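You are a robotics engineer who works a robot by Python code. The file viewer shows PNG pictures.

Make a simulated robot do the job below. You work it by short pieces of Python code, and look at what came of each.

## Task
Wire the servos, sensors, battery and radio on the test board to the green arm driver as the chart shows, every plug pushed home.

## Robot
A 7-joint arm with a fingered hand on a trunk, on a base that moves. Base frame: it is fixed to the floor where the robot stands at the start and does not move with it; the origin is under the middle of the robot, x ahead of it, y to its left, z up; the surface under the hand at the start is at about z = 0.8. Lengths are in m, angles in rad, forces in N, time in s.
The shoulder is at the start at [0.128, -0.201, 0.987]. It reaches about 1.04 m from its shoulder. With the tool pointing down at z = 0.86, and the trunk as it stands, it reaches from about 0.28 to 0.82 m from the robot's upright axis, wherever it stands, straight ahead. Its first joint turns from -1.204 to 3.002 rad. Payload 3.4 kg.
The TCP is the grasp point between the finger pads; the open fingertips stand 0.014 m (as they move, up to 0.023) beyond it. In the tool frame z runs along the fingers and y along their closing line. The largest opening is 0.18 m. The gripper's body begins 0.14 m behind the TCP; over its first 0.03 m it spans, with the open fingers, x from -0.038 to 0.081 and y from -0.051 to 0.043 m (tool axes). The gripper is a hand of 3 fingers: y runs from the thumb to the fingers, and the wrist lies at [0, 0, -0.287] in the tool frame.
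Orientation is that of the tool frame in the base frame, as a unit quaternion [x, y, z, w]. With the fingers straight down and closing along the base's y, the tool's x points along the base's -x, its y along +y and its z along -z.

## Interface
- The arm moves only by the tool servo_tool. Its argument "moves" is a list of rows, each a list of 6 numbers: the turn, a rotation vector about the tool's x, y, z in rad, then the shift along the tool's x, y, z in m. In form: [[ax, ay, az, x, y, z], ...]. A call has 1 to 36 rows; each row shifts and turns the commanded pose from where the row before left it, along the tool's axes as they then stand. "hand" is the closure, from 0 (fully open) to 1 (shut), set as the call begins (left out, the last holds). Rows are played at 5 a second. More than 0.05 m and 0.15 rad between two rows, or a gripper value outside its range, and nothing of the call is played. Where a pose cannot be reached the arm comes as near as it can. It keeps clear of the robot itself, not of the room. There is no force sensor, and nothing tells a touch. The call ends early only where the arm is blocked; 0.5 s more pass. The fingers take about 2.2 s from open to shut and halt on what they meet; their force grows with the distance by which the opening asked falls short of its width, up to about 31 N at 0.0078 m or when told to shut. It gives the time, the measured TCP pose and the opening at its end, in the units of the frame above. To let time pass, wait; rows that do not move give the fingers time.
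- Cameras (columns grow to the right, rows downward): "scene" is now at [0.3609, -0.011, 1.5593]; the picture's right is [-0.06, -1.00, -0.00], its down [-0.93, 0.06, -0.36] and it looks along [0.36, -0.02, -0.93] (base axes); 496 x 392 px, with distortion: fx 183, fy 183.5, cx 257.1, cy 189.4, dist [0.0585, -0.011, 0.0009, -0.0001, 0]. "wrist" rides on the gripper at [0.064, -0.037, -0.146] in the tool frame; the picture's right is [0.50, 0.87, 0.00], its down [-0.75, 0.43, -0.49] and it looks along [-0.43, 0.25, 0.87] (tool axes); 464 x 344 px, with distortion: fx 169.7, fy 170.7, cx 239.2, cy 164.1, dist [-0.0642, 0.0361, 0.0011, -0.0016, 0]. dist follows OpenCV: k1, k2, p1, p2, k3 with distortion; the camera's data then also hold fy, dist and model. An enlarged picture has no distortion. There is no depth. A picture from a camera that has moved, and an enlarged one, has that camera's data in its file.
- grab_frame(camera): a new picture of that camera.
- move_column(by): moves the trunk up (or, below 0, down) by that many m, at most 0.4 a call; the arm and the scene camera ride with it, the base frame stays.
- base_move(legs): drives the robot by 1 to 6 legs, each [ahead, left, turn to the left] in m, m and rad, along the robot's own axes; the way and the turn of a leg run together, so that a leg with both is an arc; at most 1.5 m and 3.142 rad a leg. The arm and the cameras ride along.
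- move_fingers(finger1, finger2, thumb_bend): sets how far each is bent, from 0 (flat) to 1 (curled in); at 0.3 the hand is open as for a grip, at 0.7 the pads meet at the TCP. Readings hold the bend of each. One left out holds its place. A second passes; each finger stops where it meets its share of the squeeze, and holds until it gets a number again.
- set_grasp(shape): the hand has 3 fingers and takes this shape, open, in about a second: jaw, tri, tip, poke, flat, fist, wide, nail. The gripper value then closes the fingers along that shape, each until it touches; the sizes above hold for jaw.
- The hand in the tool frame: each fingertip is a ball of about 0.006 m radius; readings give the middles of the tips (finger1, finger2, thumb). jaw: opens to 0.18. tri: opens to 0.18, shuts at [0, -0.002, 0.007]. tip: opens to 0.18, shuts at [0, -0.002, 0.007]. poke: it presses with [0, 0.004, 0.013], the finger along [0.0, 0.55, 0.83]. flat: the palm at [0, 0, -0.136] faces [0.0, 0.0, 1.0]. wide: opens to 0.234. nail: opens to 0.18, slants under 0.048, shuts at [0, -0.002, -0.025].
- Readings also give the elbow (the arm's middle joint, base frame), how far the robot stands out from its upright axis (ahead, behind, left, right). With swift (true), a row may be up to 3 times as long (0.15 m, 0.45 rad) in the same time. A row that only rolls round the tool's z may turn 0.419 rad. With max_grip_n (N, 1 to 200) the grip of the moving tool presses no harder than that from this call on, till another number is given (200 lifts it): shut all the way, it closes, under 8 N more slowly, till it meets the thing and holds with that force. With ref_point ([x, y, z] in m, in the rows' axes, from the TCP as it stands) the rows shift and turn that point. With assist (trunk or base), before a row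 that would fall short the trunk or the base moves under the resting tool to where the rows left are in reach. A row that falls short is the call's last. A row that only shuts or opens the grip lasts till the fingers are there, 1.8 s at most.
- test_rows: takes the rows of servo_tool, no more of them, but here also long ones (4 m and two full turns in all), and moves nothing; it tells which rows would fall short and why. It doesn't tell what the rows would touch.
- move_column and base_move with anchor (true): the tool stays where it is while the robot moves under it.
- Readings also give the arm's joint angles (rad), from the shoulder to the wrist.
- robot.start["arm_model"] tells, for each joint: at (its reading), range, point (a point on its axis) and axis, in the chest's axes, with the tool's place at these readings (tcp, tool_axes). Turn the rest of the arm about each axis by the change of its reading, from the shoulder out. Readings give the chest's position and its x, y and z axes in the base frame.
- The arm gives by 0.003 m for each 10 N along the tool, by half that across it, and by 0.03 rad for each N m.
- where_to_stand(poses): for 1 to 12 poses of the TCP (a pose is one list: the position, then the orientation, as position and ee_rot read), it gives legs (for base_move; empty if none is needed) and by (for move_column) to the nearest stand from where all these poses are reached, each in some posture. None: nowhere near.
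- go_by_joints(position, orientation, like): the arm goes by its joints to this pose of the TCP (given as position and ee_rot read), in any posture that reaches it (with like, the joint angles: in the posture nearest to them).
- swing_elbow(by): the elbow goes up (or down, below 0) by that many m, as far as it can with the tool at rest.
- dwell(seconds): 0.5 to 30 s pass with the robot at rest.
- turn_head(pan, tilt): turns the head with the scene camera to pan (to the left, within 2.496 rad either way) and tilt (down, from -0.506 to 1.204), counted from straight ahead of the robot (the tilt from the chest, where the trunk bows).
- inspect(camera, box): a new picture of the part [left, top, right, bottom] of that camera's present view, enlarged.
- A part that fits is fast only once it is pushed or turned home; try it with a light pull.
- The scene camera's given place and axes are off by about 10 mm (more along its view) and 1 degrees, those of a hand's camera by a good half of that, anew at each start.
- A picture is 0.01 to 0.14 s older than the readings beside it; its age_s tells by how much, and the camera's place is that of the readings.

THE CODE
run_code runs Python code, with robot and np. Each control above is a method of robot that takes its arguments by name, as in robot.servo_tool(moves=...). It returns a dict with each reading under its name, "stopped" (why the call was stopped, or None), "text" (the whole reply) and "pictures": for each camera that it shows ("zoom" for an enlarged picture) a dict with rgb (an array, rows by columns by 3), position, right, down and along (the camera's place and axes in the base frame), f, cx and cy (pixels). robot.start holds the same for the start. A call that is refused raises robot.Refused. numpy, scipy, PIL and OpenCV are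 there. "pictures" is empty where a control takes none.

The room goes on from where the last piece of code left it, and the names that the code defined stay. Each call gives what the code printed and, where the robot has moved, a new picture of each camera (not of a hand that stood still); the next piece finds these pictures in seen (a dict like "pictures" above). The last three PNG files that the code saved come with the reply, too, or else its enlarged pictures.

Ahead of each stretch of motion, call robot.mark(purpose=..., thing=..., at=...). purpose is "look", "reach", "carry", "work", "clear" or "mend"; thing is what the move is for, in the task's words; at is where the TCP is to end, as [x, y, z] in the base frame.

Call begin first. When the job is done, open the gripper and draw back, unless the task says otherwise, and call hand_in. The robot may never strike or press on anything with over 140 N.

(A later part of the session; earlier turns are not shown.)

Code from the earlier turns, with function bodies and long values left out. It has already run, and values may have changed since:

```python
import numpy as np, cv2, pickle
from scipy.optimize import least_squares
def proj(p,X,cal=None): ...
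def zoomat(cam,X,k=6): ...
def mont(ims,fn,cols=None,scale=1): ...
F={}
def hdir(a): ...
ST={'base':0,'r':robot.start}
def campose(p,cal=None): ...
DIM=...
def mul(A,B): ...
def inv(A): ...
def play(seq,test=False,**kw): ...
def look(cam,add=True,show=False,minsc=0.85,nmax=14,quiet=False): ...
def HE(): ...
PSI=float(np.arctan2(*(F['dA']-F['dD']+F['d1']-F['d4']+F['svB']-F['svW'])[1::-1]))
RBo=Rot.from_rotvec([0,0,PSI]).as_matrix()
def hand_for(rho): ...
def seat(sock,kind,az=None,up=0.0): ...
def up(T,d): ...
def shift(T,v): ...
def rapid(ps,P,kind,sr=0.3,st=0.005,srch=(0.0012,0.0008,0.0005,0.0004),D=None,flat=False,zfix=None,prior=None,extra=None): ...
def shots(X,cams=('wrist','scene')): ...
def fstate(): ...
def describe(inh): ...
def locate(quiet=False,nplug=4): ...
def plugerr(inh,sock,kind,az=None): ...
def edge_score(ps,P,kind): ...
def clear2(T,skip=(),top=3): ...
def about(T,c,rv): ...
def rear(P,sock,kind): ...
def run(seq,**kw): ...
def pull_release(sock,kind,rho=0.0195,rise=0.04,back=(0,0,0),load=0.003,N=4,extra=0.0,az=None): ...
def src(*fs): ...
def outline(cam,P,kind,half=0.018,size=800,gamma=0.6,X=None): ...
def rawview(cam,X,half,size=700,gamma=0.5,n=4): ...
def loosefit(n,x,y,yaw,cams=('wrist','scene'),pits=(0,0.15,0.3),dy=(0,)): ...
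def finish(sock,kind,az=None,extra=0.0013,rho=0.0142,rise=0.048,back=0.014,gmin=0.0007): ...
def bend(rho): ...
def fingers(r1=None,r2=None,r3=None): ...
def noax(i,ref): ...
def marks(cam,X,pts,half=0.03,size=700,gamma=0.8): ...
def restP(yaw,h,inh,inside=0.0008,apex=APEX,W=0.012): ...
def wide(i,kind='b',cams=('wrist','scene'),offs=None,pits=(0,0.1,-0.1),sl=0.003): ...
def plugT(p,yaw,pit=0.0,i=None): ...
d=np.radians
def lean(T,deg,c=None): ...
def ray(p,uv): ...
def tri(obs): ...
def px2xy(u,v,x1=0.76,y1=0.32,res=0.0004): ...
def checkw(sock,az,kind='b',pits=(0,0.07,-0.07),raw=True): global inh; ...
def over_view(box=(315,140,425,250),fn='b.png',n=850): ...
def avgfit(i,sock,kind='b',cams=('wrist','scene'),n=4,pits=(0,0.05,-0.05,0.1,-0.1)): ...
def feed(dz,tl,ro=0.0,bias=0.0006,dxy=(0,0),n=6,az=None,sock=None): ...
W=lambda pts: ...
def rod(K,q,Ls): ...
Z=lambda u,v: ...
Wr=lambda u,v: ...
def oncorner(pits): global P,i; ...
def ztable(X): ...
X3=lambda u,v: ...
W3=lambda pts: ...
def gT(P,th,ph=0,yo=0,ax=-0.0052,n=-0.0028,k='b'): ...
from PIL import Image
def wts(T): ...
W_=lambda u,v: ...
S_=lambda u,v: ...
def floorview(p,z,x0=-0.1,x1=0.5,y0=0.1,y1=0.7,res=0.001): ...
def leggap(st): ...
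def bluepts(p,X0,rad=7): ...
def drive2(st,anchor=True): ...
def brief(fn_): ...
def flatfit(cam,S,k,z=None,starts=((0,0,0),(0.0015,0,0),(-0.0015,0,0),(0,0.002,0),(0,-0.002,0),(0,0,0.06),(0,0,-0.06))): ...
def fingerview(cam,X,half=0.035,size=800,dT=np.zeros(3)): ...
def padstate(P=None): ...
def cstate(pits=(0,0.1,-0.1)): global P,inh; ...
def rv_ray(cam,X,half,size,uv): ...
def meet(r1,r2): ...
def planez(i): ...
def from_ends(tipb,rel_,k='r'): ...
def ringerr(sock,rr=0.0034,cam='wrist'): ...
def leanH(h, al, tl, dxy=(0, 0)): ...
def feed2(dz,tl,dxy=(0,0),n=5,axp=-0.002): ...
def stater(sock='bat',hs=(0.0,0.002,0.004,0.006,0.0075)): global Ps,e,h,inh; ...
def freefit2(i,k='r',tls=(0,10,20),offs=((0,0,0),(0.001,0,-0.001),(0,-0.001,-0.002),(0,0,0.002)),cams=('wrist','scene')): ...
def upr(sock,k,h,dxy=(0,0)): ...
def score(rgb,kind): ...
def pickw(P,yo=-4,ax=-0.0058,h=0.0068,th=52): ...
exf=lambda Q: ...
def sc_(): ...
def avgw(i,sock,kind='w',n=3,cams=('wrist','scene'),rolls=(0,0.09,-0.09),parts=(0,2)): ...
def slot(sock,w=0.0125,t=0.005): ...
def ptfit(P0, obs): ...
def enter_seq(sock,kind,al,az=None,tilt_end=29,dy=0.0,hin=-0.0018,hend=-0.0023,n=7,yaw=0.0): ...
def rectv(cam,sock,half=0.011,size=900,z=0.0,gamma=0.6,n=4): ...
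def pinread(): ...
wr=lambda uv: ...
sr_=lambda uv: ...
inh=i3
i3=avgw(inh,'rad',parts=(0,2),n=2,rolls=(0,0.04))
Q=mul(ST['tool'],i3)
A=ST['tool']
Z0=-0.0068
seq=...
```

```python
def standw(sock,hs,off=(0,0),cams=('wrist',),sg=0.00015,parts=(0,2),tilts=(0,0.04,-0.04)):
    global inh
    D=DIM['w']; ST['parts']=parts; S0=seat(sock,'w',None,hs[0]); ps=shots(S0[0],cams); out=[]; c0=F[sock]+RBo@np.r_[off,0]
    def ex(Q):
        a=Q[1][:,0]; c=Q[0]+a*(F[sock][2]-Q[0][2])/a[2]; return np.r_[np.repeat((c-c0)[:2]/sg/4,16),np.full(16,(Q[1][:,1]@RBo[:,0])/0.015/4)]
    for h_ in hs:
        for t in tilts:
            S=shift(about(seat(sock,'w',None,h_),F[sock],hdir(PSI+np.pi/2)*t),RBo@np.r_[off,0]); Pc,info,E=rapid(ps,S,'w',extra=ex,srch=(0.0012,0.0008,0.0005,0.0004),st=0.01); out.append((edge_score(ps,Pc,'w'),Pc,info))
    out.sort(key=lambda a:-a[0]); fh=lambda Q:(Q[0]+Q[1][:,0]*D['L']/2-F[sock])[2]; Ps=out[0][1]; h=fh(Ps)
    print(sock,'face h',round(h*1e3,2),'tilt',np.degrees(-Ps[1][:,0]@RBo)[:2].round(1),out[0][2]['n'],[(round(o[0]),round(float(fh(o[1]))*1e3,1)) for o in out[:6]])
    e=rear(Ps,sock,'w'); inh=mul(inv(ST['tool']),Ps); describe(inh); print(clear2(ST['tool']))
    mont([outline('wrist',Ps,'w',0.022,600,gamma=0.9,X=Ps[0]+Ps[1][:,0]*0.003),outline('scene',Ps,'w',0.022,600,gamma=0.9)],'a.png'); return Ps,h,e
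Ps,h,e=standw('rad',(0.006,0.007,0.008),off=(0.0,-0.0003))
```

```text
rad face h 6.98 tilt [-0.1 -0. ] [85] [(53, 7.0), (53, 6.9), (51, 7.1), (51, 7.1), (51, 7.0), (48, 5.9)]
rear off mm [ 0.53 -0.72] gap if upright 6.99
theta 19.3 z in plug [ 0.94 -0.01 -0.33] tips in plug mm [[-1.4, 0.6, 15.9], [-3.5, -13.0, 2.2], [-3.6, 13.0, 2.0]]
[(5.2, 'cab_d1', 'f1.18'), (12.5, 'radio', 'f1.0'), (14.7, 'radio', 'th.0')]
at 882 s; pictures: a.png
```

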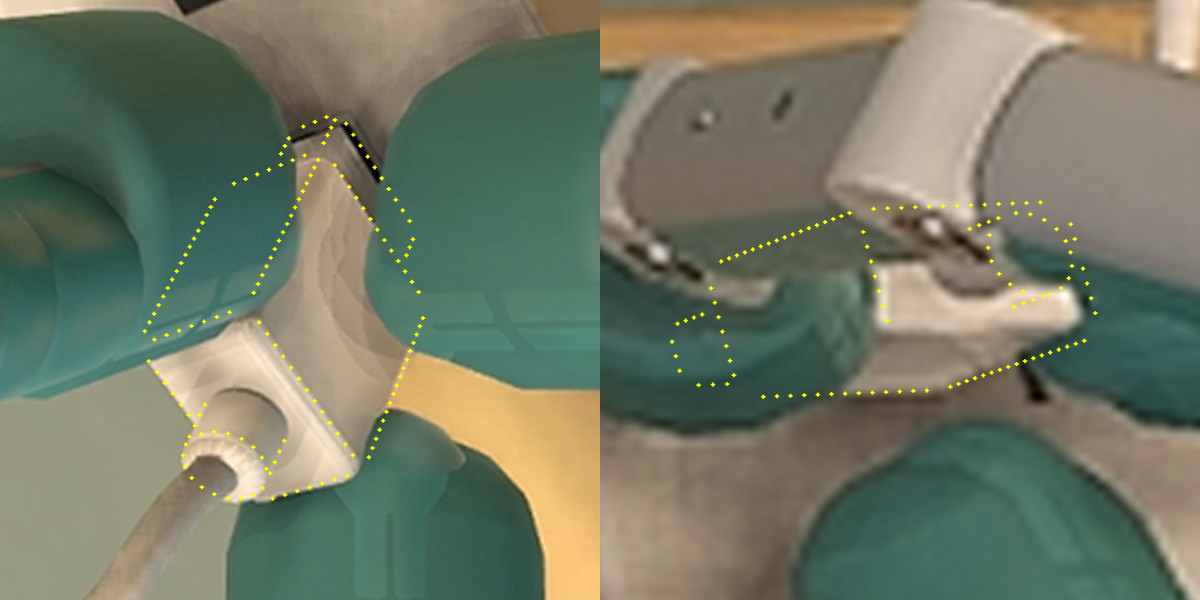

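```python
A=ST['tool']; run([shift(A,RBo@np.array([-0.0003,0.0004,0.0]))],hand=hand_for(0.0083),max_grip_n=14); fstate(); A=ST['tool']
run([up(A,-z) for z in (0.0012,0.0024,0.0036,0.0048)]); fstate(); print('arm gives',round((ST['err'][0][2]-Z0)*1e3,1)); locate(); look('scene',add=False,quiet=True)
Ps,h,e=standw('rad',(0.002,0.0035,0.005,0.0065),off=(0.0,-0.0002),sg=0.0002)
```

```text
rows 1 t 882.4 read-cmd mm [-6.2  2.5 -5. ] mrad [-5. -1.  1.] gap 0.0134 bend [0.72, 0.67, 0.67] elbow z 0.9276
t 882.4 bend [0.72, 0.67, 0.67] rho [-1.0, 13.3, 8.9] lat [-0.3, -4.7, 0.6] z [2.9 6.7 6.1]
rows 4 t 883.4 read-cmd mm [-6.6  4.6 -2.4] mrad [-3. -5. -0.] gap 0.0132 bend [0.72, 0.67, 0.67] elbow z 0.9288
t 883.4 bend [0.72, 0.67, 0.67] rho [-1.0, 13.3, 8.9] lat [-0.3, -4.7, 0.6] z [2.9 6.7 6.1]
arm gives 4.4
locate 0 ['radT', 'batT', 'ch4', 'ch5'] rms 0.22 sd [0.17 0.29 0.5 ] vis-read mm [ 0.4  0.5 -1.1] mrad [0. 1. 1.]
rad face h 2.96 tilt [-3.9  0.1] [38] [(25, 3.0), (25, 8.3), (24, 5.9), (24, 3.1), (24, 4.2), (23, 6.1)]
rear off mm [-1.22 -0.42] gap if upright 2.95
theta 15.8 z in plug [ 0.96 -0.02 -0.27] tips in plug mm [[-7.7, 1.5, 6.8], [-4.9, -12.8, 3.9], [-5.3, 9.1, 3.3]]
[(7.0, 'cab_d1', 'f1.20'), (12.3, 'radio', 'th.0'), (12.9, 'radio', 'f2.0')]
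at 883 s; pictures: scene, wrist, a.png
```

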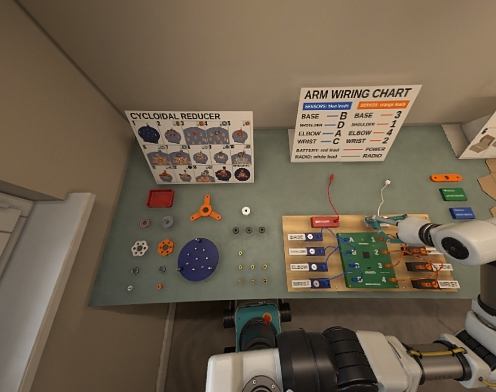

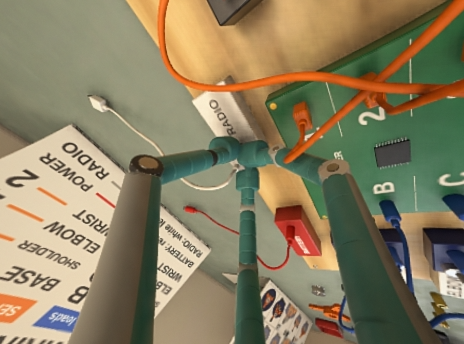

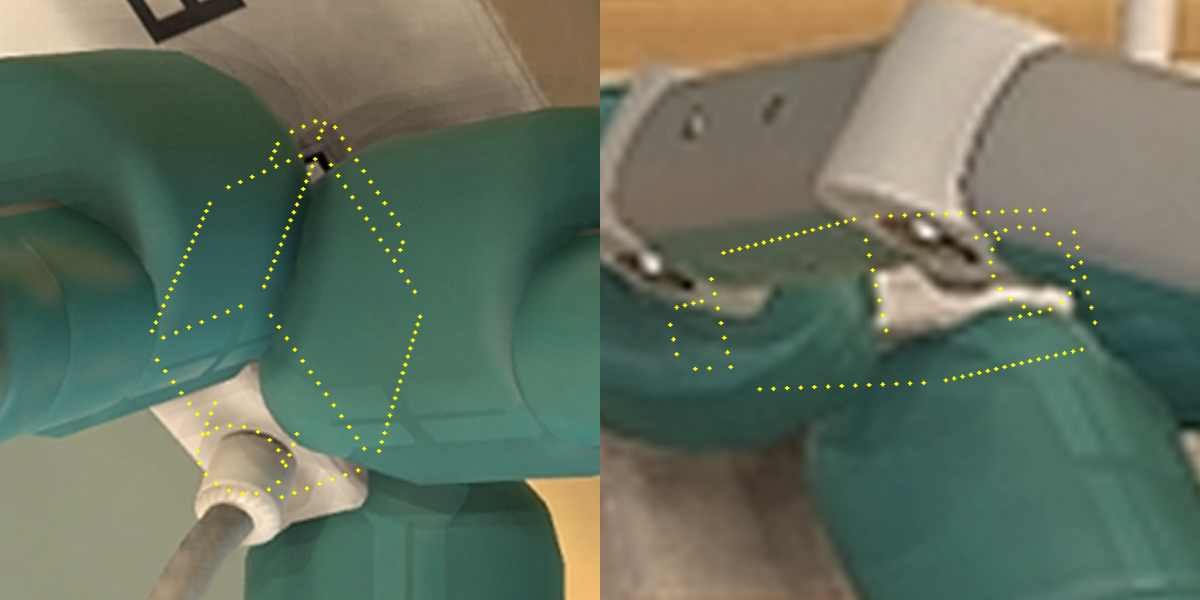

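```python
X1=F['rad']+[0,0,0.024]; mont([rawview('wrist',X1,0.016,750,gamma=1.0,n=3),rawview('scene',X1,0.018,750,gamma=1.1,n=6)],'a.png'); Image.fromarray(rectv('wrist','rad',size=600)).save('b.png')
```

```text
ray per mm up [0.62 0.5 ]
at 883 s; pictures: a.png, b.png
```

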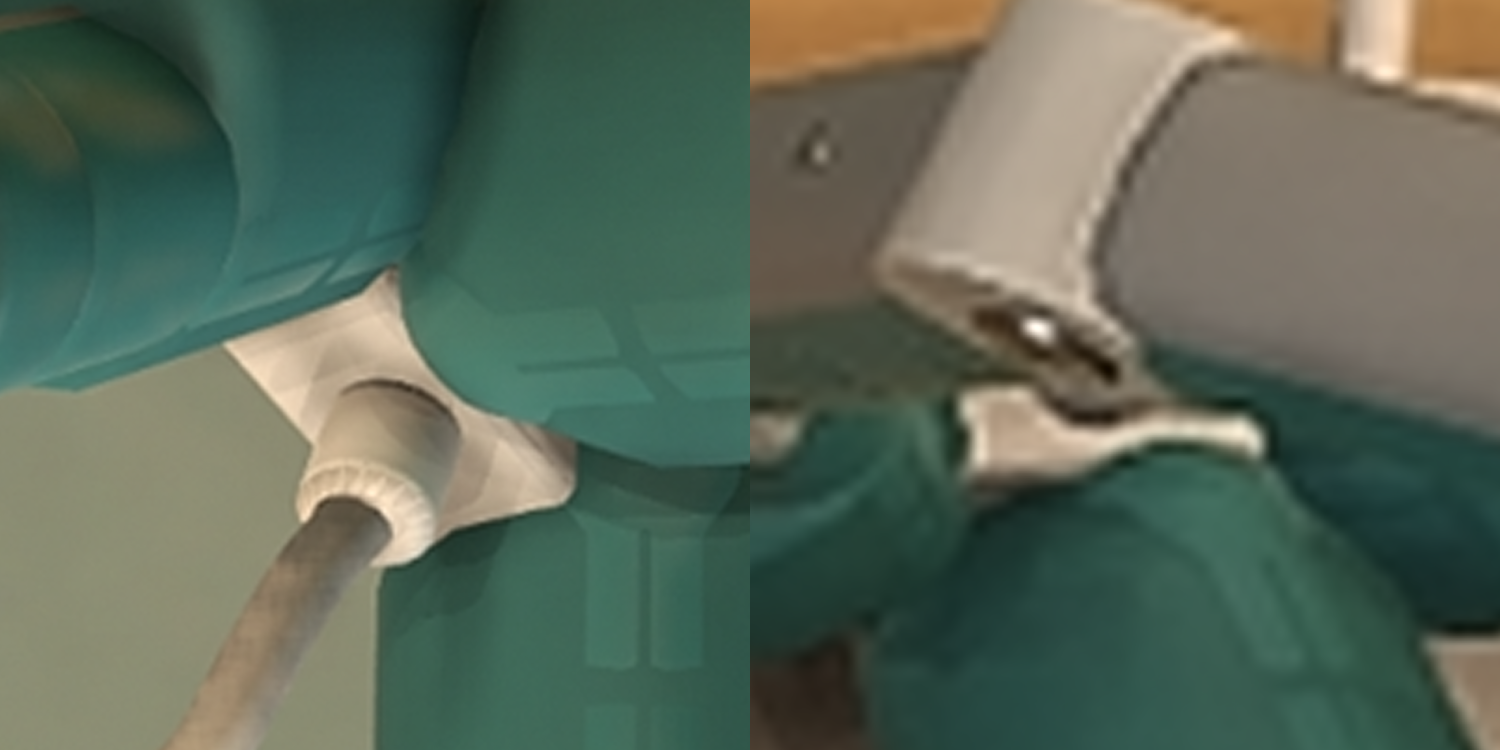

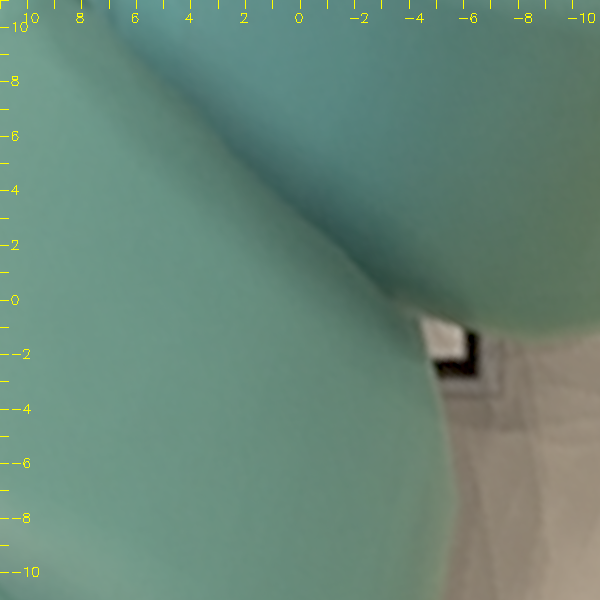

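```python
import time
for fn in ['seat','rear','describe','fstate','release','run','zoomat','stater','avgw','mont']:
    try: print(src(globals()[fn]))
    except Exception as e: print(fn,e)
X1=F['rad']+np.array([0,0,0.024])
P5=seat('rad','w',None,0.005)
mont([outline('wrist',P5,'w',0.022,750,gamma=0.9),outline('scene',P5,'w',0.022,750,gamma=0.9)],'a.png')
print(ST['cmd'][0],ST['tool'][0],ST['err'])
```

```text
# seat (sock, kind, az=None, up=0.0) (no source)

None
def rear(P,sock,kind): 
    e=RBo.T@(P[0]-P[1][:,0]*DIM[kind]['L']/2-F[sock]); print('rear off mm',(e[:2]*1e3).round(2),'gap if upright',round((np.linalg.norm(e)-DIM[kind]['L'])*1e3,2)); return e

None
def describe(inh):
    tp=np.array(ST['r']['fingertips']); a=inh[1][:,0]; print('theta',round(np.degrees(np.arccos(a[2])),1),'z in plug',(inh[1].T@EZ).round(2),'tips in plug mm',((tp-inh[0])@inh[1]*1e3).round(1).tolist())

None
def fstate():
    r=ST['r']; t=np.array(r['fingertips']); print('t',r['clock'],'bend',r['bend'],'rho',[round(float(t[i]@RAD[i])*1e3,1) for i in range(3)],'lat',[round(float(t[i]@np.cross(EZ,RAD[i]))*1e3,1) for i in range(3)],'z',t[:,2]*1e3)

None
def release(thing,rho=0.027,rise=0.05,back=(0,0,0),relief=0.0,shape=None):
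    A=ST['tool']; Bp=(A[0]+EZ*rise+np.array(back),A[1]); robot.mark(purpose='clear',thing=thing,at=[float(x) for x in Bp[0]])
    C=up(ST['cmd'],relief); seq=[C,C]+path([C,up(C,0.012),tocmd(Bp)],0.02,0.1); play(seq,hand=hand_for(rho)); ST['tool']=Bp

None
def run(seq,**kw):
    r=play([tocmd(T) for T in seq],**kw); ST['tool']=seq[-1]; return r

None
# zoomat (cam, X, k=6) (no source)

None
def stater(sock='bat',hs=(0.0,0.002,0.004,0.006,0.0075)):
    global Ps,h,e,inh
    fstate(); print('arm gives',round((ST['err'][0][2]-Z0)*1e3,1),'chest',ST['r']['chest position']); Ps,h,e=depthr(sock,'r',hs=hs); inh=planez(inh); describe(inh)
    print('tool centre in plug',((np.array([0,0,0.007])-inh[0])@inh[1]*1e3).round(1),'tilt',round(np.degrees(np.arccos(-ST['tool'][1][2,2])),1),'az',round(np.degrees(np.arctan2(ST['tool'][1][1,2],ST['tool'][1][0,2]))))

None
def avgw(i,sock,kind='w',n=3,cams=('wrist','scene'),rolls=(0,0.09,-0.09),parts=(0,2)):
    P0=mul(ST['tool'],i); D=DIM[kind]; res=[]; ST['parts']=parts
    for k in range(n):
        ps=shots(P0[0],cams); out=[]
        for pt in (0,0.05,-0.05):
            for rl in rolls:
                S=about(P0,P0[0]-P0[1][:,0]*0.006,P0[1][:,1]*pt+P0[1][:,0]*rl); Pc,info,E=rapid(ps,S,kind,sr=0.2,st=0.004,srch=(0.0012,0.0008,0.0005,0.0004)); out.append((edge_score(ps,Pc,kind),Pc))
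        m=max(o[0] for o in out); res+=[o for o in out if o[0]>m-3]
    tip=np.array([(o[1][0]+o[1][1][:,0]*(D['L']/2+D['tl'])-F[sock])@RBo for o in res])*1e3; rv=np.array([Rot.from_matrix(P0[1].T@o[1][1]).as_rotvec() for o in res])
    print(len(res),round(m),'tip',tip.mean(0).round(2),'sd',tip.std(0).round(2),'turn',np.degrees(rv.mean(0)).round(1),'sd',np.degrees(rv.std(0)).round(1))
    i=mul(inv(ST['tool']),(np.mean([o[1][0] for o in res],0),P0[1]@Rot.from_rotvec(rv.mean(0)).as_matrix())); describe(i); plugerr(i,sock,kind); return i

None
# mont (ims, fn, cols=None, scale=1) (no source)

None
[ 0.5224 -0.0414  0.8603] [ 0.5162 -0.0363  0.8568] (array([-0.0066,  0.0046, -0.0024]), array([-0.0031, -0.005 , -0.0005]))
at 883 s; pictures: a.png
```

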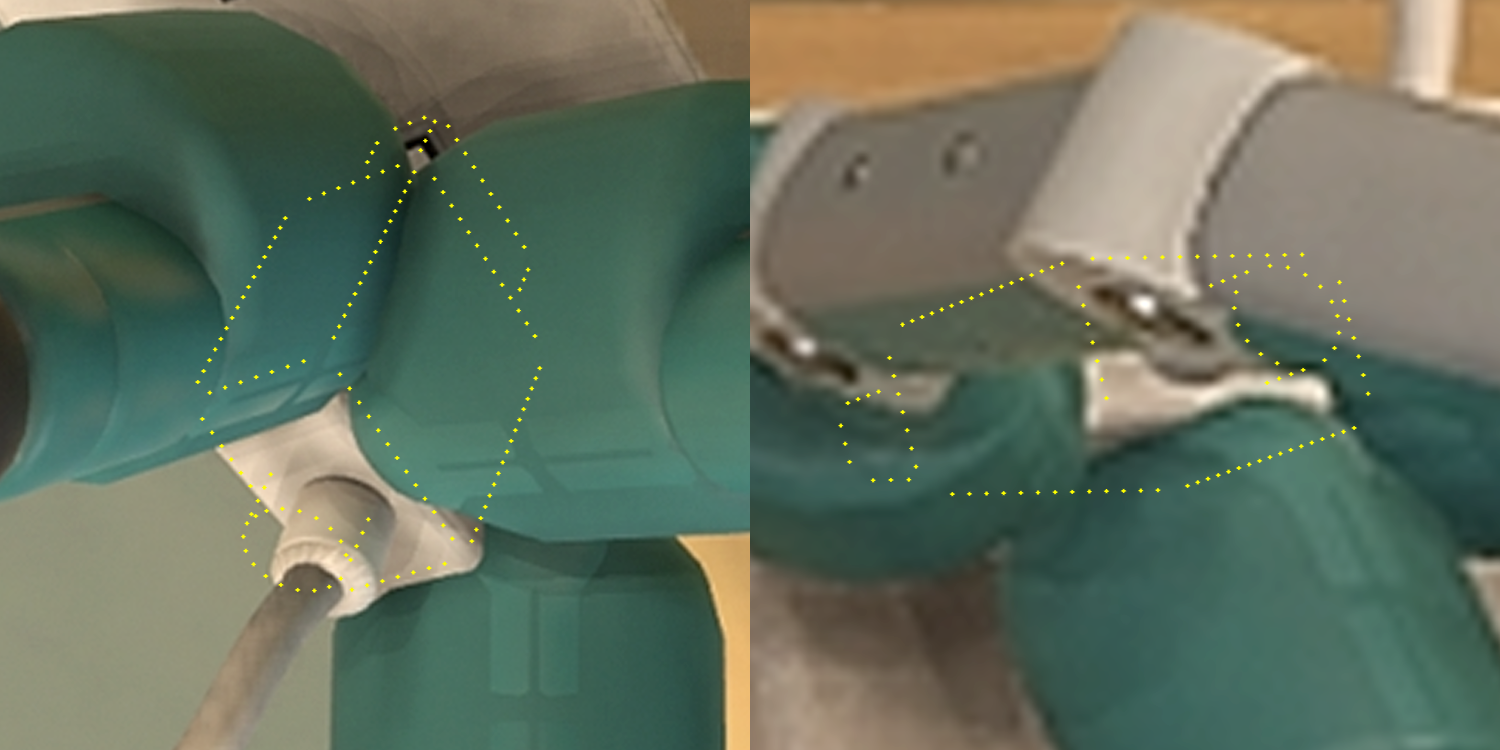

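```python
print(DIM['w'])
def lab(cam,P,half,size,X,gamma=0.8):
    p=zoomat(cam,X,6); R,t=campose(p); ppm=p['f']/((X-t)@R[:,2]); c=proj(p,X); k=size/(2*half*ppm)
    M=np.array([[k,0,size/2-k*c[0]],[0,k,size/2-k*c[1]]]); im=cv2.warpAffine(np.ascontiguousarray(p['rgb']),M,(size,size),flags=cv2.INTER_CUBIC); im=np.clip(290*(im/255.)**gamma,0,255).astype(np.uint8)
    D=DIM['w']
    for sy in (1,-1):
        for sz in (1,-1):
            q=(proj(p,P[0]+P[1]@np.array([-D['L']/2,sy*D['W']/2,sz*D['T']/2]))@M[:,:2].T+M[:,2]).ravel(); cv2.circle(im,(int(q[0]),int(q[1])),3,(255,255,0),-1); cv2.putText(im,'%+d%+d'%(sy,sz),(int(q[0])+5,int(q[1])),0,0.5,(255,255,0),1)
    for m in range(0,size,50): cv2.line(im,(m,0),(m,6),(255,0,0),1); cv2.line(im,(0,m),(6,m),(255,0,0),1)
    return im
X1=F['rad']+np.array([0,0,0.024])
mont([lab('wrist',P5,0.016,750,X1),lab('scene',P5,0.018,750,X1)],'a.png')
print(P5[1].round(2), campose(zoomat('wrist',X1,6))[1], campose(zoomat('scene',X1,6))[1])
```

```text
{'L': 0.0198, 'W': 0.0157, 'T': 0.01, 'tl': 0.0089, 'tw': 0.012, 'tt': 0.0045}
[[-0.    0.11 -0.99]
 [-0.   -0.99 -0.11]
 [-1.    0.   -0.  ]] [ 0.4474 -0.1129  0.975 ] [0.3331 0.3972 1.5522]
at 883 s; pictures: a.png
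```

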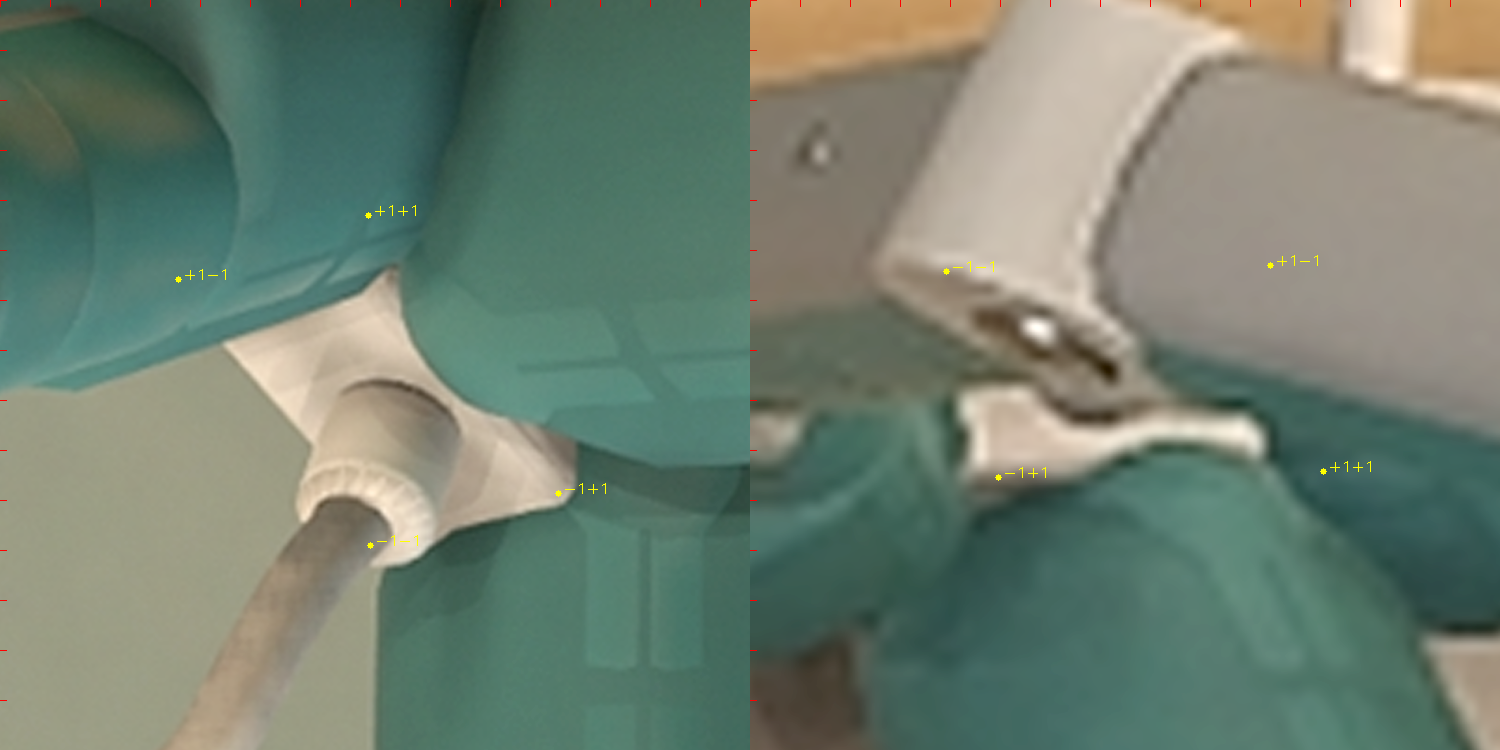

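```python
D=DIM['w']; Lw=D['L']
obs=[(rv_ray('wrist',X1,0.016,750,(577,500)),(-Lw/2,-D['W']/2,D['T']/2),0.0002),
     (rv_ray('scene',X1,0.018,750,(222,470)),(-Lw/2,-D['W']/2,D['T']/2),0.0005),
     (rv_ray('scene',X1,0.018,750,(520,455)),(-Lw/2,D['W']/2,D['T']/2),0.001)]
def fitslot(obs,sock,h0=0.005):
    def Pof(x): return about(seat(sock,'w',None,x[0]*1e-3),F[sock],RBo@np.array([x[1],x[2],0])*0.02)
    def f(x):
        P=Pof(x); o=[]
        for (a,u_),m,sd in obs: v=P[0]+P[1]@np.array(m)-a; o+=list((v-u_*(v@u_))/sd)
        return np.r_[o,x[1]*0.02/0.06,x[2]*0.02/0.06]
    s=least_squares(f,[h0*1e3,0,0]); print('h',s.x[0].round(2),'rot deg',np.degrees(s.x[1:]*0.02).round(1),'res',s.fun.round(1)); return Pof(s.x)
Pf=fitslot(obs,'rad')
mont([outline('wrist',Pf,'w',0.016,750,gamma=0.9,X=X1),outline('scene',Pf,'w',0.018,750,gamma=0.9,X=X1)],'a.png')
i_=mul(inv(ST['tool']),Pf); describe(i_); fstate()
```

```text
h 4.51 rot deg [-2.7  0.3] res [ 0.5 -0.2  0.2 -0.9  0.6 -0.6 -0.7 -1.   0.4 -0.8  0.1]
theta 20.3 z in plug [ 0.94 -0.07 -0.34] tips in plug mm [[-5.5, 3.0, 7.9], [-3.5, -11.4, 5.1], [-3.0, 10.5, 4.1]]
t 883.4 bend [0.72, 0.67, 0.67] rho [-1.0, 13.3, 8.9] lat [-0.3, -4.7, 0.6] z [2.9 6.7 6.1]
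at 883 s; pictures: a.png
```

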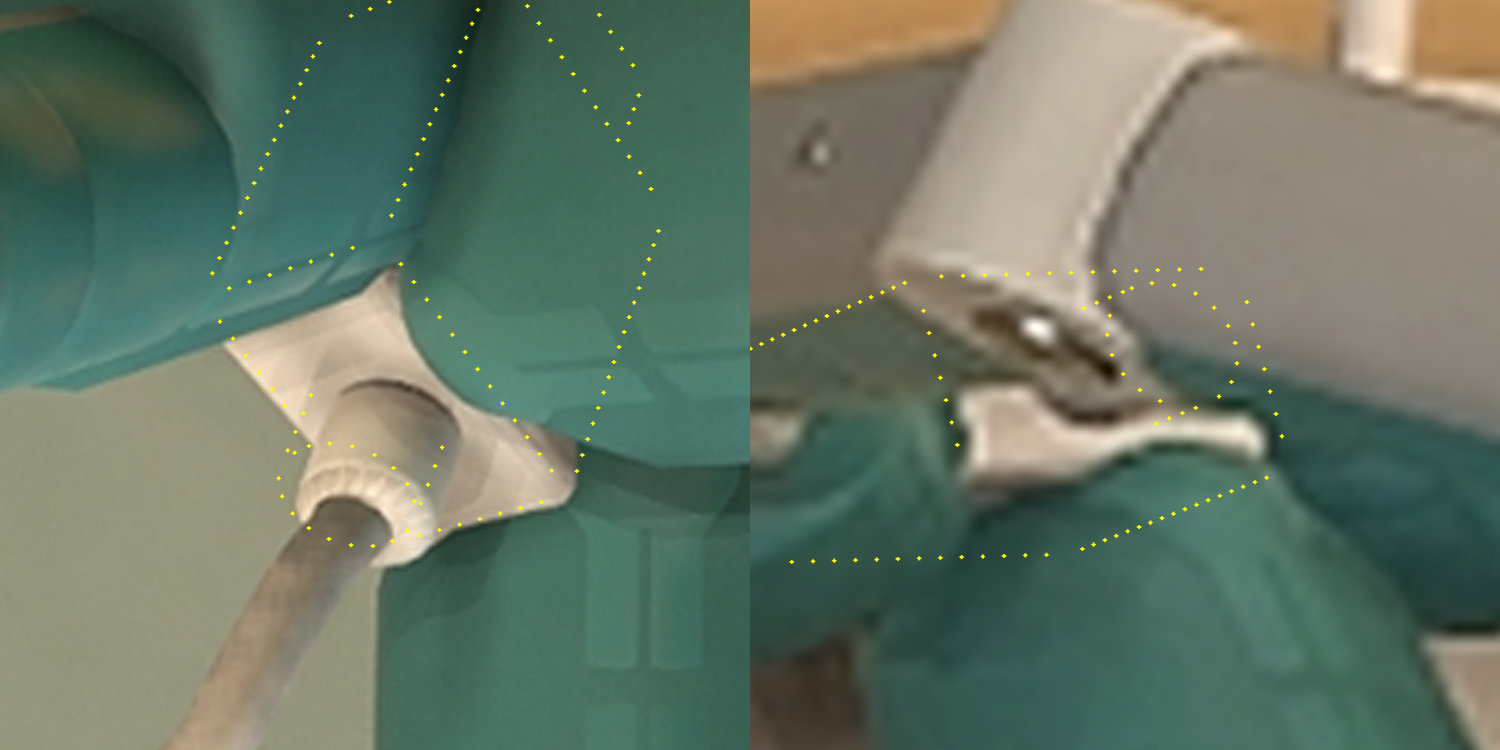

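```python
inh=i_
A=ST['tool']; B=shift(A,RBo@np.array([-0.0003,-0.0007,0])); 
robot.mark(purpose='work',thing='white plug into the radio',at=[float(x) for x in up(B,-0.004)[0]])
C=ST['cmd']; Cb=shift(C,RBo@np.array([-0.0003,-0.0007,0]))
r=play([up(Cb,-0.001),up(Cb,-0.0025),up(Cb,-0.004)],max_grip_n=16); ST['tool']=up(B,-0.004)
fstate(); print('arm gives',round((ST['err'][0][2]-Z0)*1e3,1),ST['err'])
locate()
Pg=mul(ST['tool'],inh); print('pred h',(Pg[0]+Pg[1][:,0]*Lw/2-F['rad'])[2])
X1=F['rad']+np.array([0,0,0.021])
mont([lab('wrist',seat('rad','w',None,0.001),0.016,750,X1),lab('scene',seat('rad','w',None,0.001),0.018,750,X1)],'a.png')
```

```text
rows 3 t 884.4 read-cmd mm [-7.3  4.5 -2.1] mrad [ 0. -4.  3.] gap 0.0135 bend [0.73, 0.67, 0.67] elbow z 0.9216
t 884.4 bend [0.73, 0.67, 0.67] rho [-1.0, 13.3, 8.9] lat [-0.3, -4.7, 0.6] z [2.9 6.7 6.1]
arm gives 4.7 (array([-0.0073,  0.0045, -0.0021]), array([ 0.0003, -0.0041,  0.0027]))
locate 0 ['radT', 'batT', 'ch4', 'ch5'] rms 0.18 sd [0.17 0.28 0.49] vis-read mm [ 0.5  0.3 -1.2] mrad [-2. -1. -1.]
pred h 0.0006639340941251293
at 884 s; pictures: scene, wrist, a.png
```

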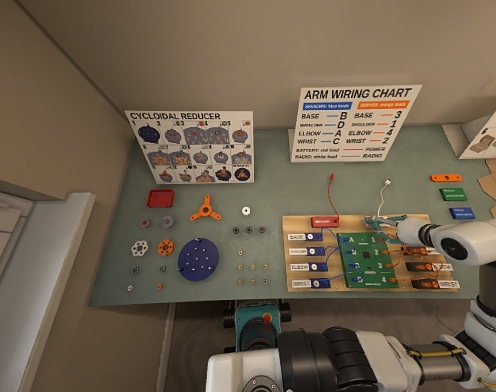

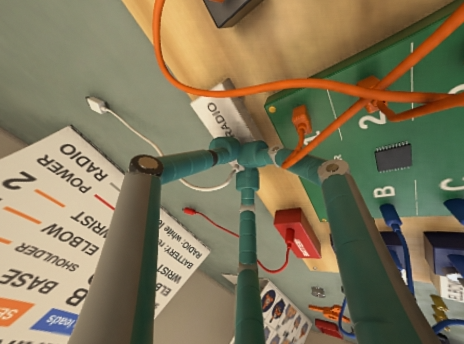

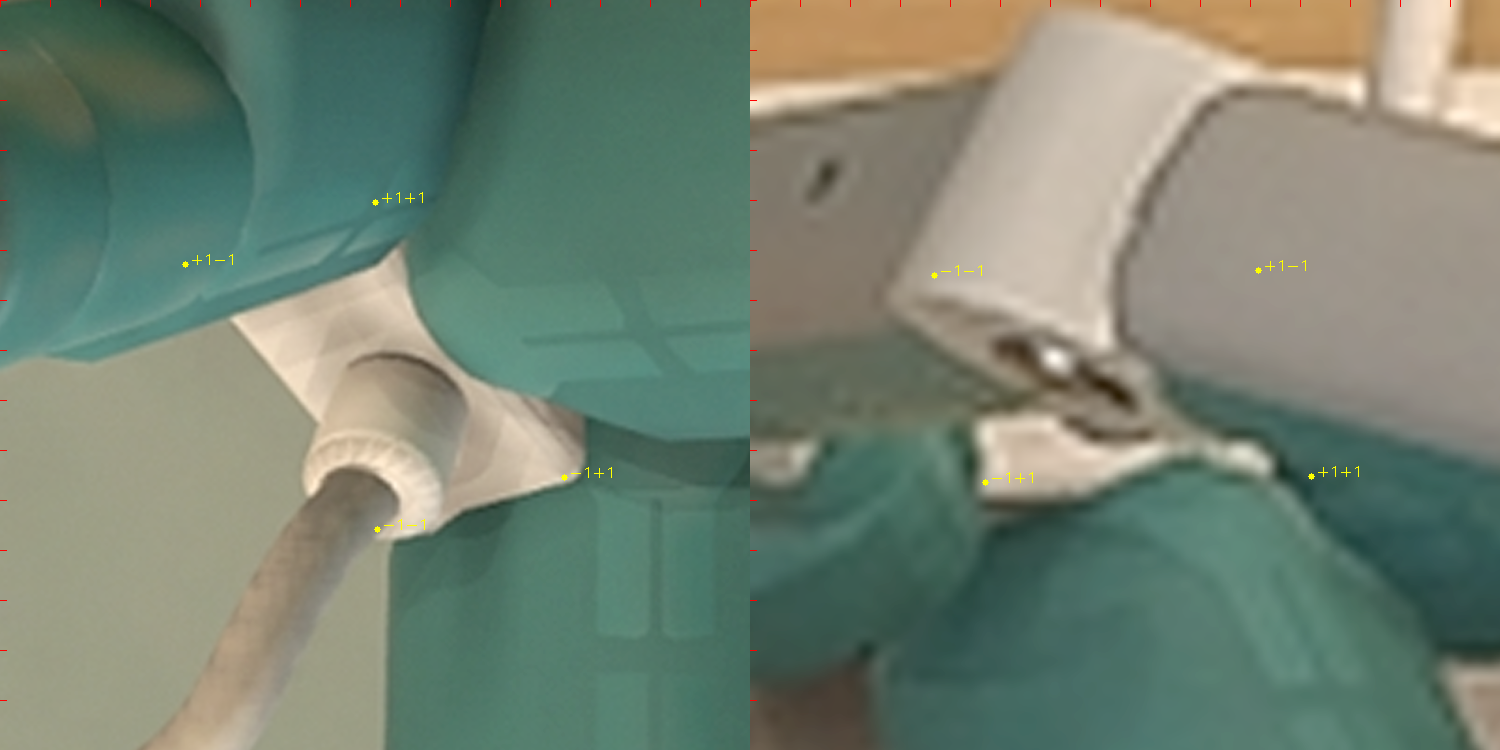

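```python
A=ST['tool']; C=ST['cmd']; z0=ST['err'][0][2]
r=play([up(C,-0.0012),up(C,-0.0025)]); g=ST['err'][0][2]-z0; ST['tool']=up(A,-0.0025+g)
fstate(); print('arm gives',round((ST['err'][0][2]-Z0)*1e3,1),'extra',g)
locate()
X1=F['rad']+np.array([0,0,0.020])
mont([lab('wrist',seat('rad','w',None,0.0),0.016,750,X1),lab('scene',seat('rad','w',None,0.0),0.018,750,X1)],'a.png')
```

```text
rows 2 t 885.0 read-cmd mm [-7.2  4.4 -0.7] mrad [-1. -7.  2.] gap 0.0135 bend [0.73, 0.67, 0.67] elbow z 0.9236
t 885.0 bend [0.73, 0.67, 0.67] rho [-1.0, 13.3, 8.9] lat [-0.3, -4.7, 0.6] z [2.9 6.7 6.1]
arm gives 6.1 extra 0.0013999999999999568
locate 0 ['radT', 'batT', 'ch4', 'ch5'] rms 0.2 sd [0.17 0.27 0.49] vis-read mm [ 0.3  0.3 -1.4] mrad [-0.  1. -0.]
at 885 s; pictures: scene, wrist, a.png
```

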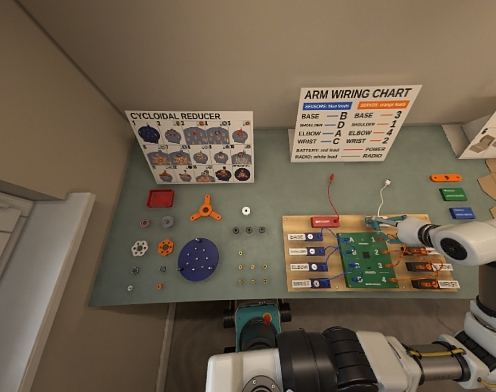

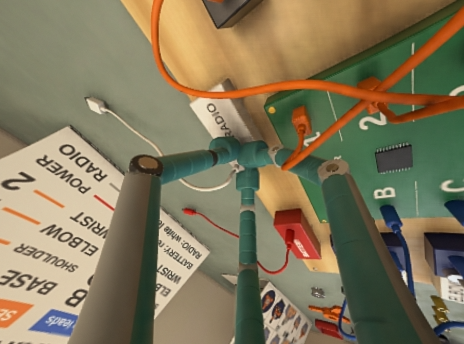

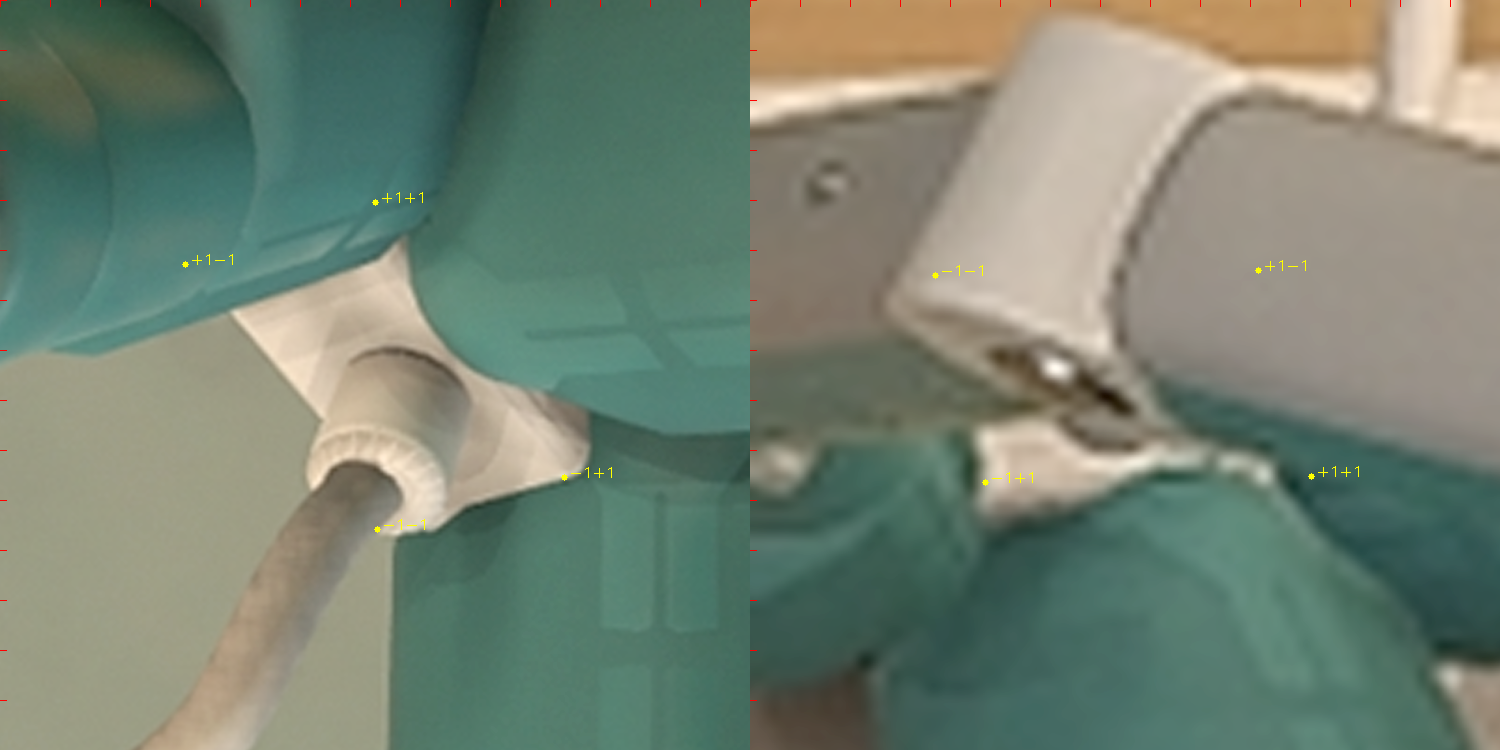

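```python
A=ST['tool']; C=ST['cmd']; z0=ST['err'][0][2]
r=play([up(C,-0.001)]); g=ST['err'][0][2]-z0; ST['tool']=up(A,-0.001+g)
fstate(); print('arm gives',round((ST['err'][0][2]-Z0)*1e3,1),'extra',g)
locate()
mont([lab('wrist',seat('rad','w',None,0.0),0.016,750,X1),lab('scene',seat('rad','w',None,0.0),0.018,750,X1)],'a.png')
```

```text
rows 1 t 885.5 read-cmd mm [-7.   4.2 -0. ] mrad [-1. -7.  2.] gap 0.0135 bend [0.73, 0.67, 0.67] elbow z 0.9236
t 885.5 bend [0.73, 0.67, 0.67] rho [-1.0, 13.9, 8.9] lat [-0.3, -4.7, 0.6] z [2.9 6.  6.1]
arm gives 6.8 extra 0.0007000000000000339
locate 0 ['radT', 'batT', 'ch4', 'ch5'] rms 0.27 sd [0.17 0.27 0.48] vis-read mm [ 0.4  0.2 -1.6] mrad [ 1. -0.  0.]
at 886 s; pictures: scene, wrist, a.png
```

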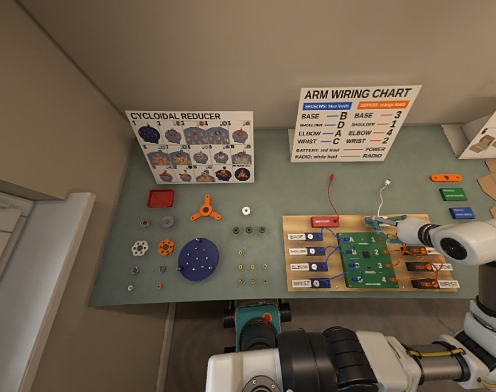

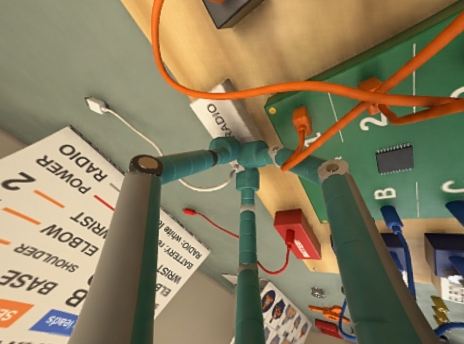

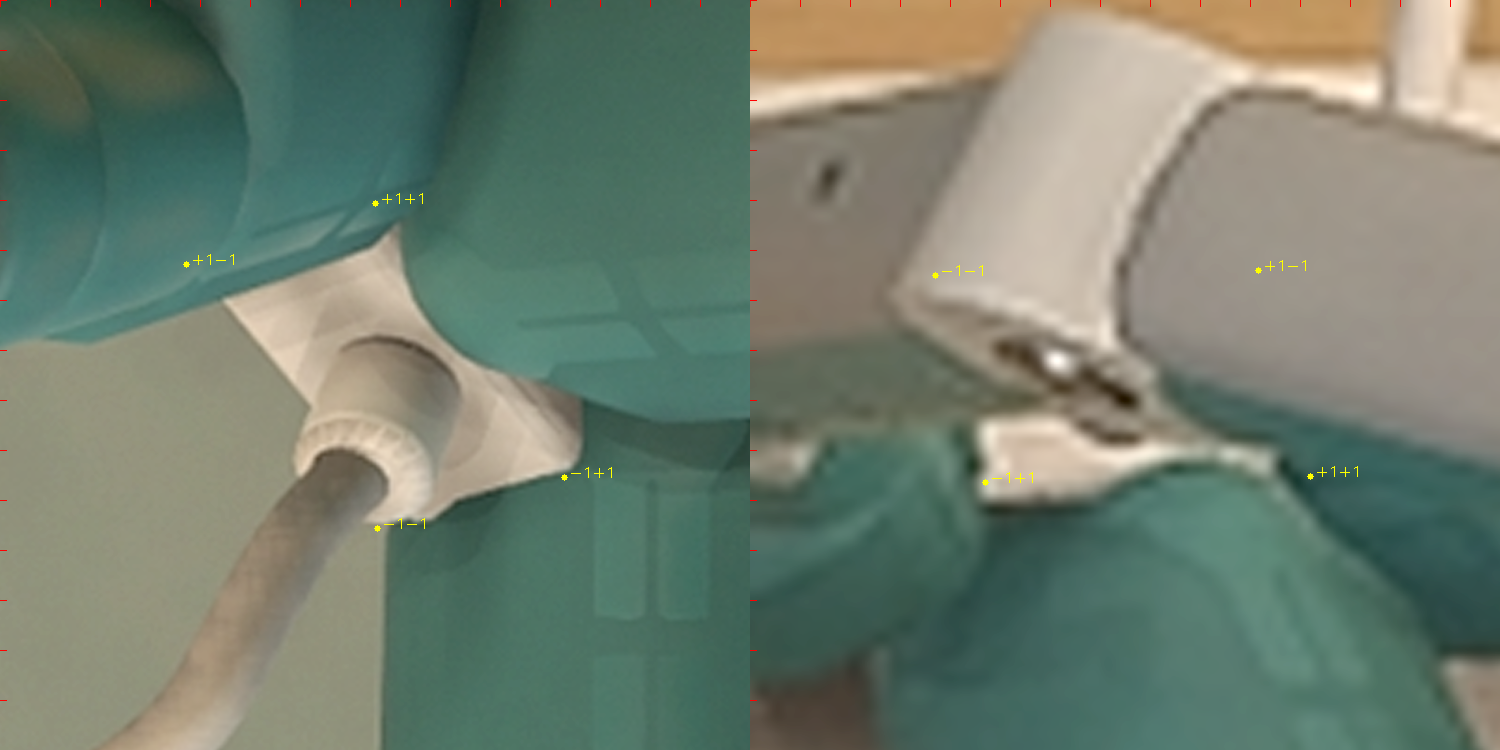

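```python
Ps,h=pull_release('rad','w',rho=0.0195,rise=0.045,back=-hdir(d(10))*0.012,load=0.0065)
mont([outline('wrist',seat('rad','w'),'w',0.022,700,gamma=0.9),outline('scene',seat('rad','w'),'w',0.022,700,gamma=0.9)],'a.png')
```

```text
rows 4 t 887.0 read-cmd mm [-6.2  4.5 -6.9] mrad [-2.  2.  2.] gap 0.0115 bend [0.7, 0.66, 0.67] elbow z 0.9275
t 887.0 bend [0.7, 0.66, 0.67] rho [6.2, 14.9, 11.0] lat [0.3, -4.1, -0.1] z [5.4 6.5 7.2]
rows 6 t 889.5 read-cmd mm [-7.   5.1 -7.3] mrad [-2.  2.  2.] gap 0.0278 bend [0.64, 0.64, 0.64] elbow z 0.9454
locate 2 ['radT', 'batT', 'snlB', 'snlE'] rms 0.14 sd [0.32 0.13 0.19] vis-read mm [ 0.3 -0.2 -1. ] mrad [-1. -2.  1.]
rad seated: face h mm -1.85 off [1.26 0.55] tilt/yaw [1.9 1.2 2.7] [163] scores [(121, np.float64(-1.9)), (119, np.float64(-1.8)), (97, np.float64(-1.8))]
rad seated: face h mm 0.12 off [ 0.22 -0.1 ] tilt/yaw [2.3 0.4 2.7] [144, 68] scores [(151, np.float64(0.1)), (150, np.float64(0.0)), (142, np.float64(0.2))]
at 890 s; pictures: scene, wrist, a.png
```

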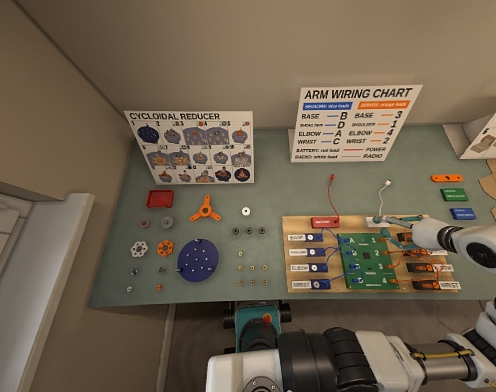

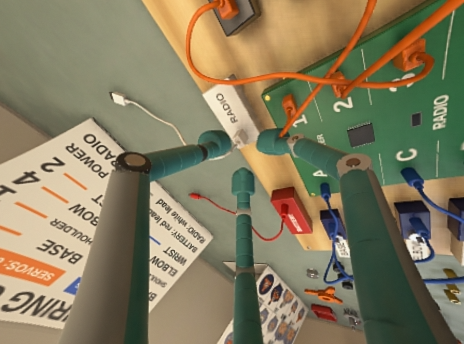

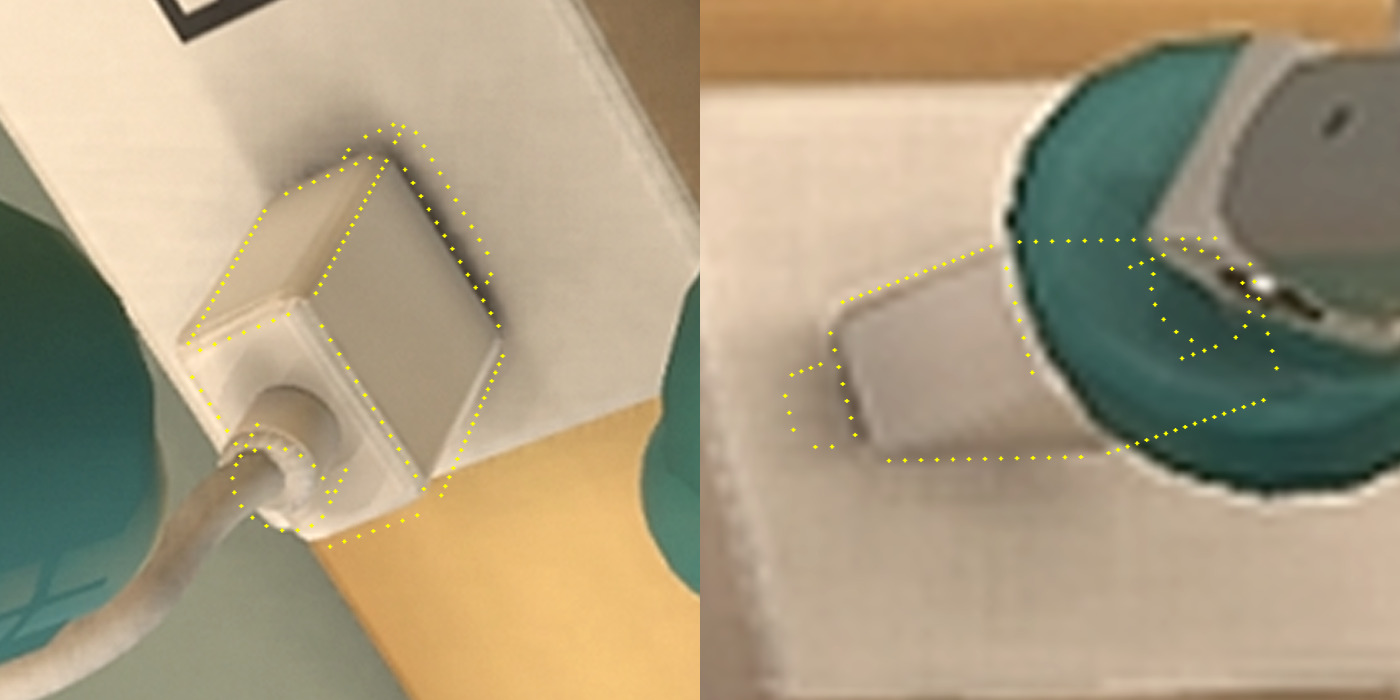

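```python
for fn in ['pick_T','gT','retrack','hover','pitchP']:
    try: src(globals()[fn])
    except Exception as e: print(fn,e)
P=loosefit('r1R',0.7166,0.0938,-0.30,pits=(-0.08,0,0.1))
im1=outline('wrist',P,'r',0.035,600); im2=outline('scene',P,'r',0.035,600)
mont([im1,im2,rawview('wrist',np.array([0.71,-0.14,0.805]),0.04,600,gamma=0.9),rawview('scene',np.array([0.71,-0.14,0.805]),0.04,600,gamma=0.9)],'a.png',cols=2)
```

```text
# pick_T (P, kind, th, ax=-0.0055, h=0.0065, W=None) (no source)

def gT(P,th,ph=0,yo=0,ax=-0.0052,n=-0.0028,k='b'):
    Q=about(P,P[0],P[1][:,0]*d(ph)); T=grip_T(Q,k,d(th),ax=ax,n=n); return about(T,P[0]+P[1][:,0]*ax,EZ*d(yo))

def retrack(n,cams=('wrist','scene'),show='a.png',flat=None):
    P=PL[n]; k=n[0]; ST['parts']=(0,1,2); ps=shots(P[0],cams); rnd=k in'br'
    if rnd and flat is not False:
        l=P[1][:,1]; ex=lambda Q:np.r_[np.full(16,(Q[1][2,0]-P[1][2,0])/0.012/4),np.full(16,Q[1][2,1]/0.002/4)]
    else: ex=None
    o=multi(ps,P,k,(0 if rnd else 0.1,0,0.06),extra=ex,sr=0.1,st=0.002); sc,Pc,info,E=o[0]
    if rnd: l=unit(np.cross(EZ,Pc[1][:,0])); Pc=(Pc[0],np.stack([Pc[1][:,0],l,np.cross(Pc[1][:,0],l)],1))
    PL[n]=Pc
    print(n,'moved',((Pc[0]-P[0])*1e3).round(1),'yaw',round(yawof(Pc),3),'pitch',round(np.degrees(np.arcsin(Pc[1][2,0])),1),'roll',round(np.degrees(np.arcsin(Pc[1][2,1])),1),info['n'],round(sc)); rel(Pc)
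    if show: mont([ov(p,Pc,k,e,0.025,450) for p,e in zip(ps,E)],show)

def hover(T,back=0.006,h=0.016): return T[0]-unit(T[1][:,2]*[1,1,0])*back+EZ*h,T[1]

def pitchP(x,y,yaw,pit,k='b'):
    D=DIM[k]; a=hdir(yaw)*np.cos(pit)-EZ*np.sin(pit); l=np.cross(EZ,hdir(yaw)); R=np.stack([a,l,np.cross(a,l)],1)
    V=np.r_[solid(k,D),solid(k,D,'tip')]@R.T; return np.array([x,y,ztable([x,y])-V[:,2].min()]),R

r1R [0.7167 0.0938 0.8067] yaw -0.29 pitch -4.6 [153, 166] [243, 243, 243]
at 890 s; pictures: a.png
```

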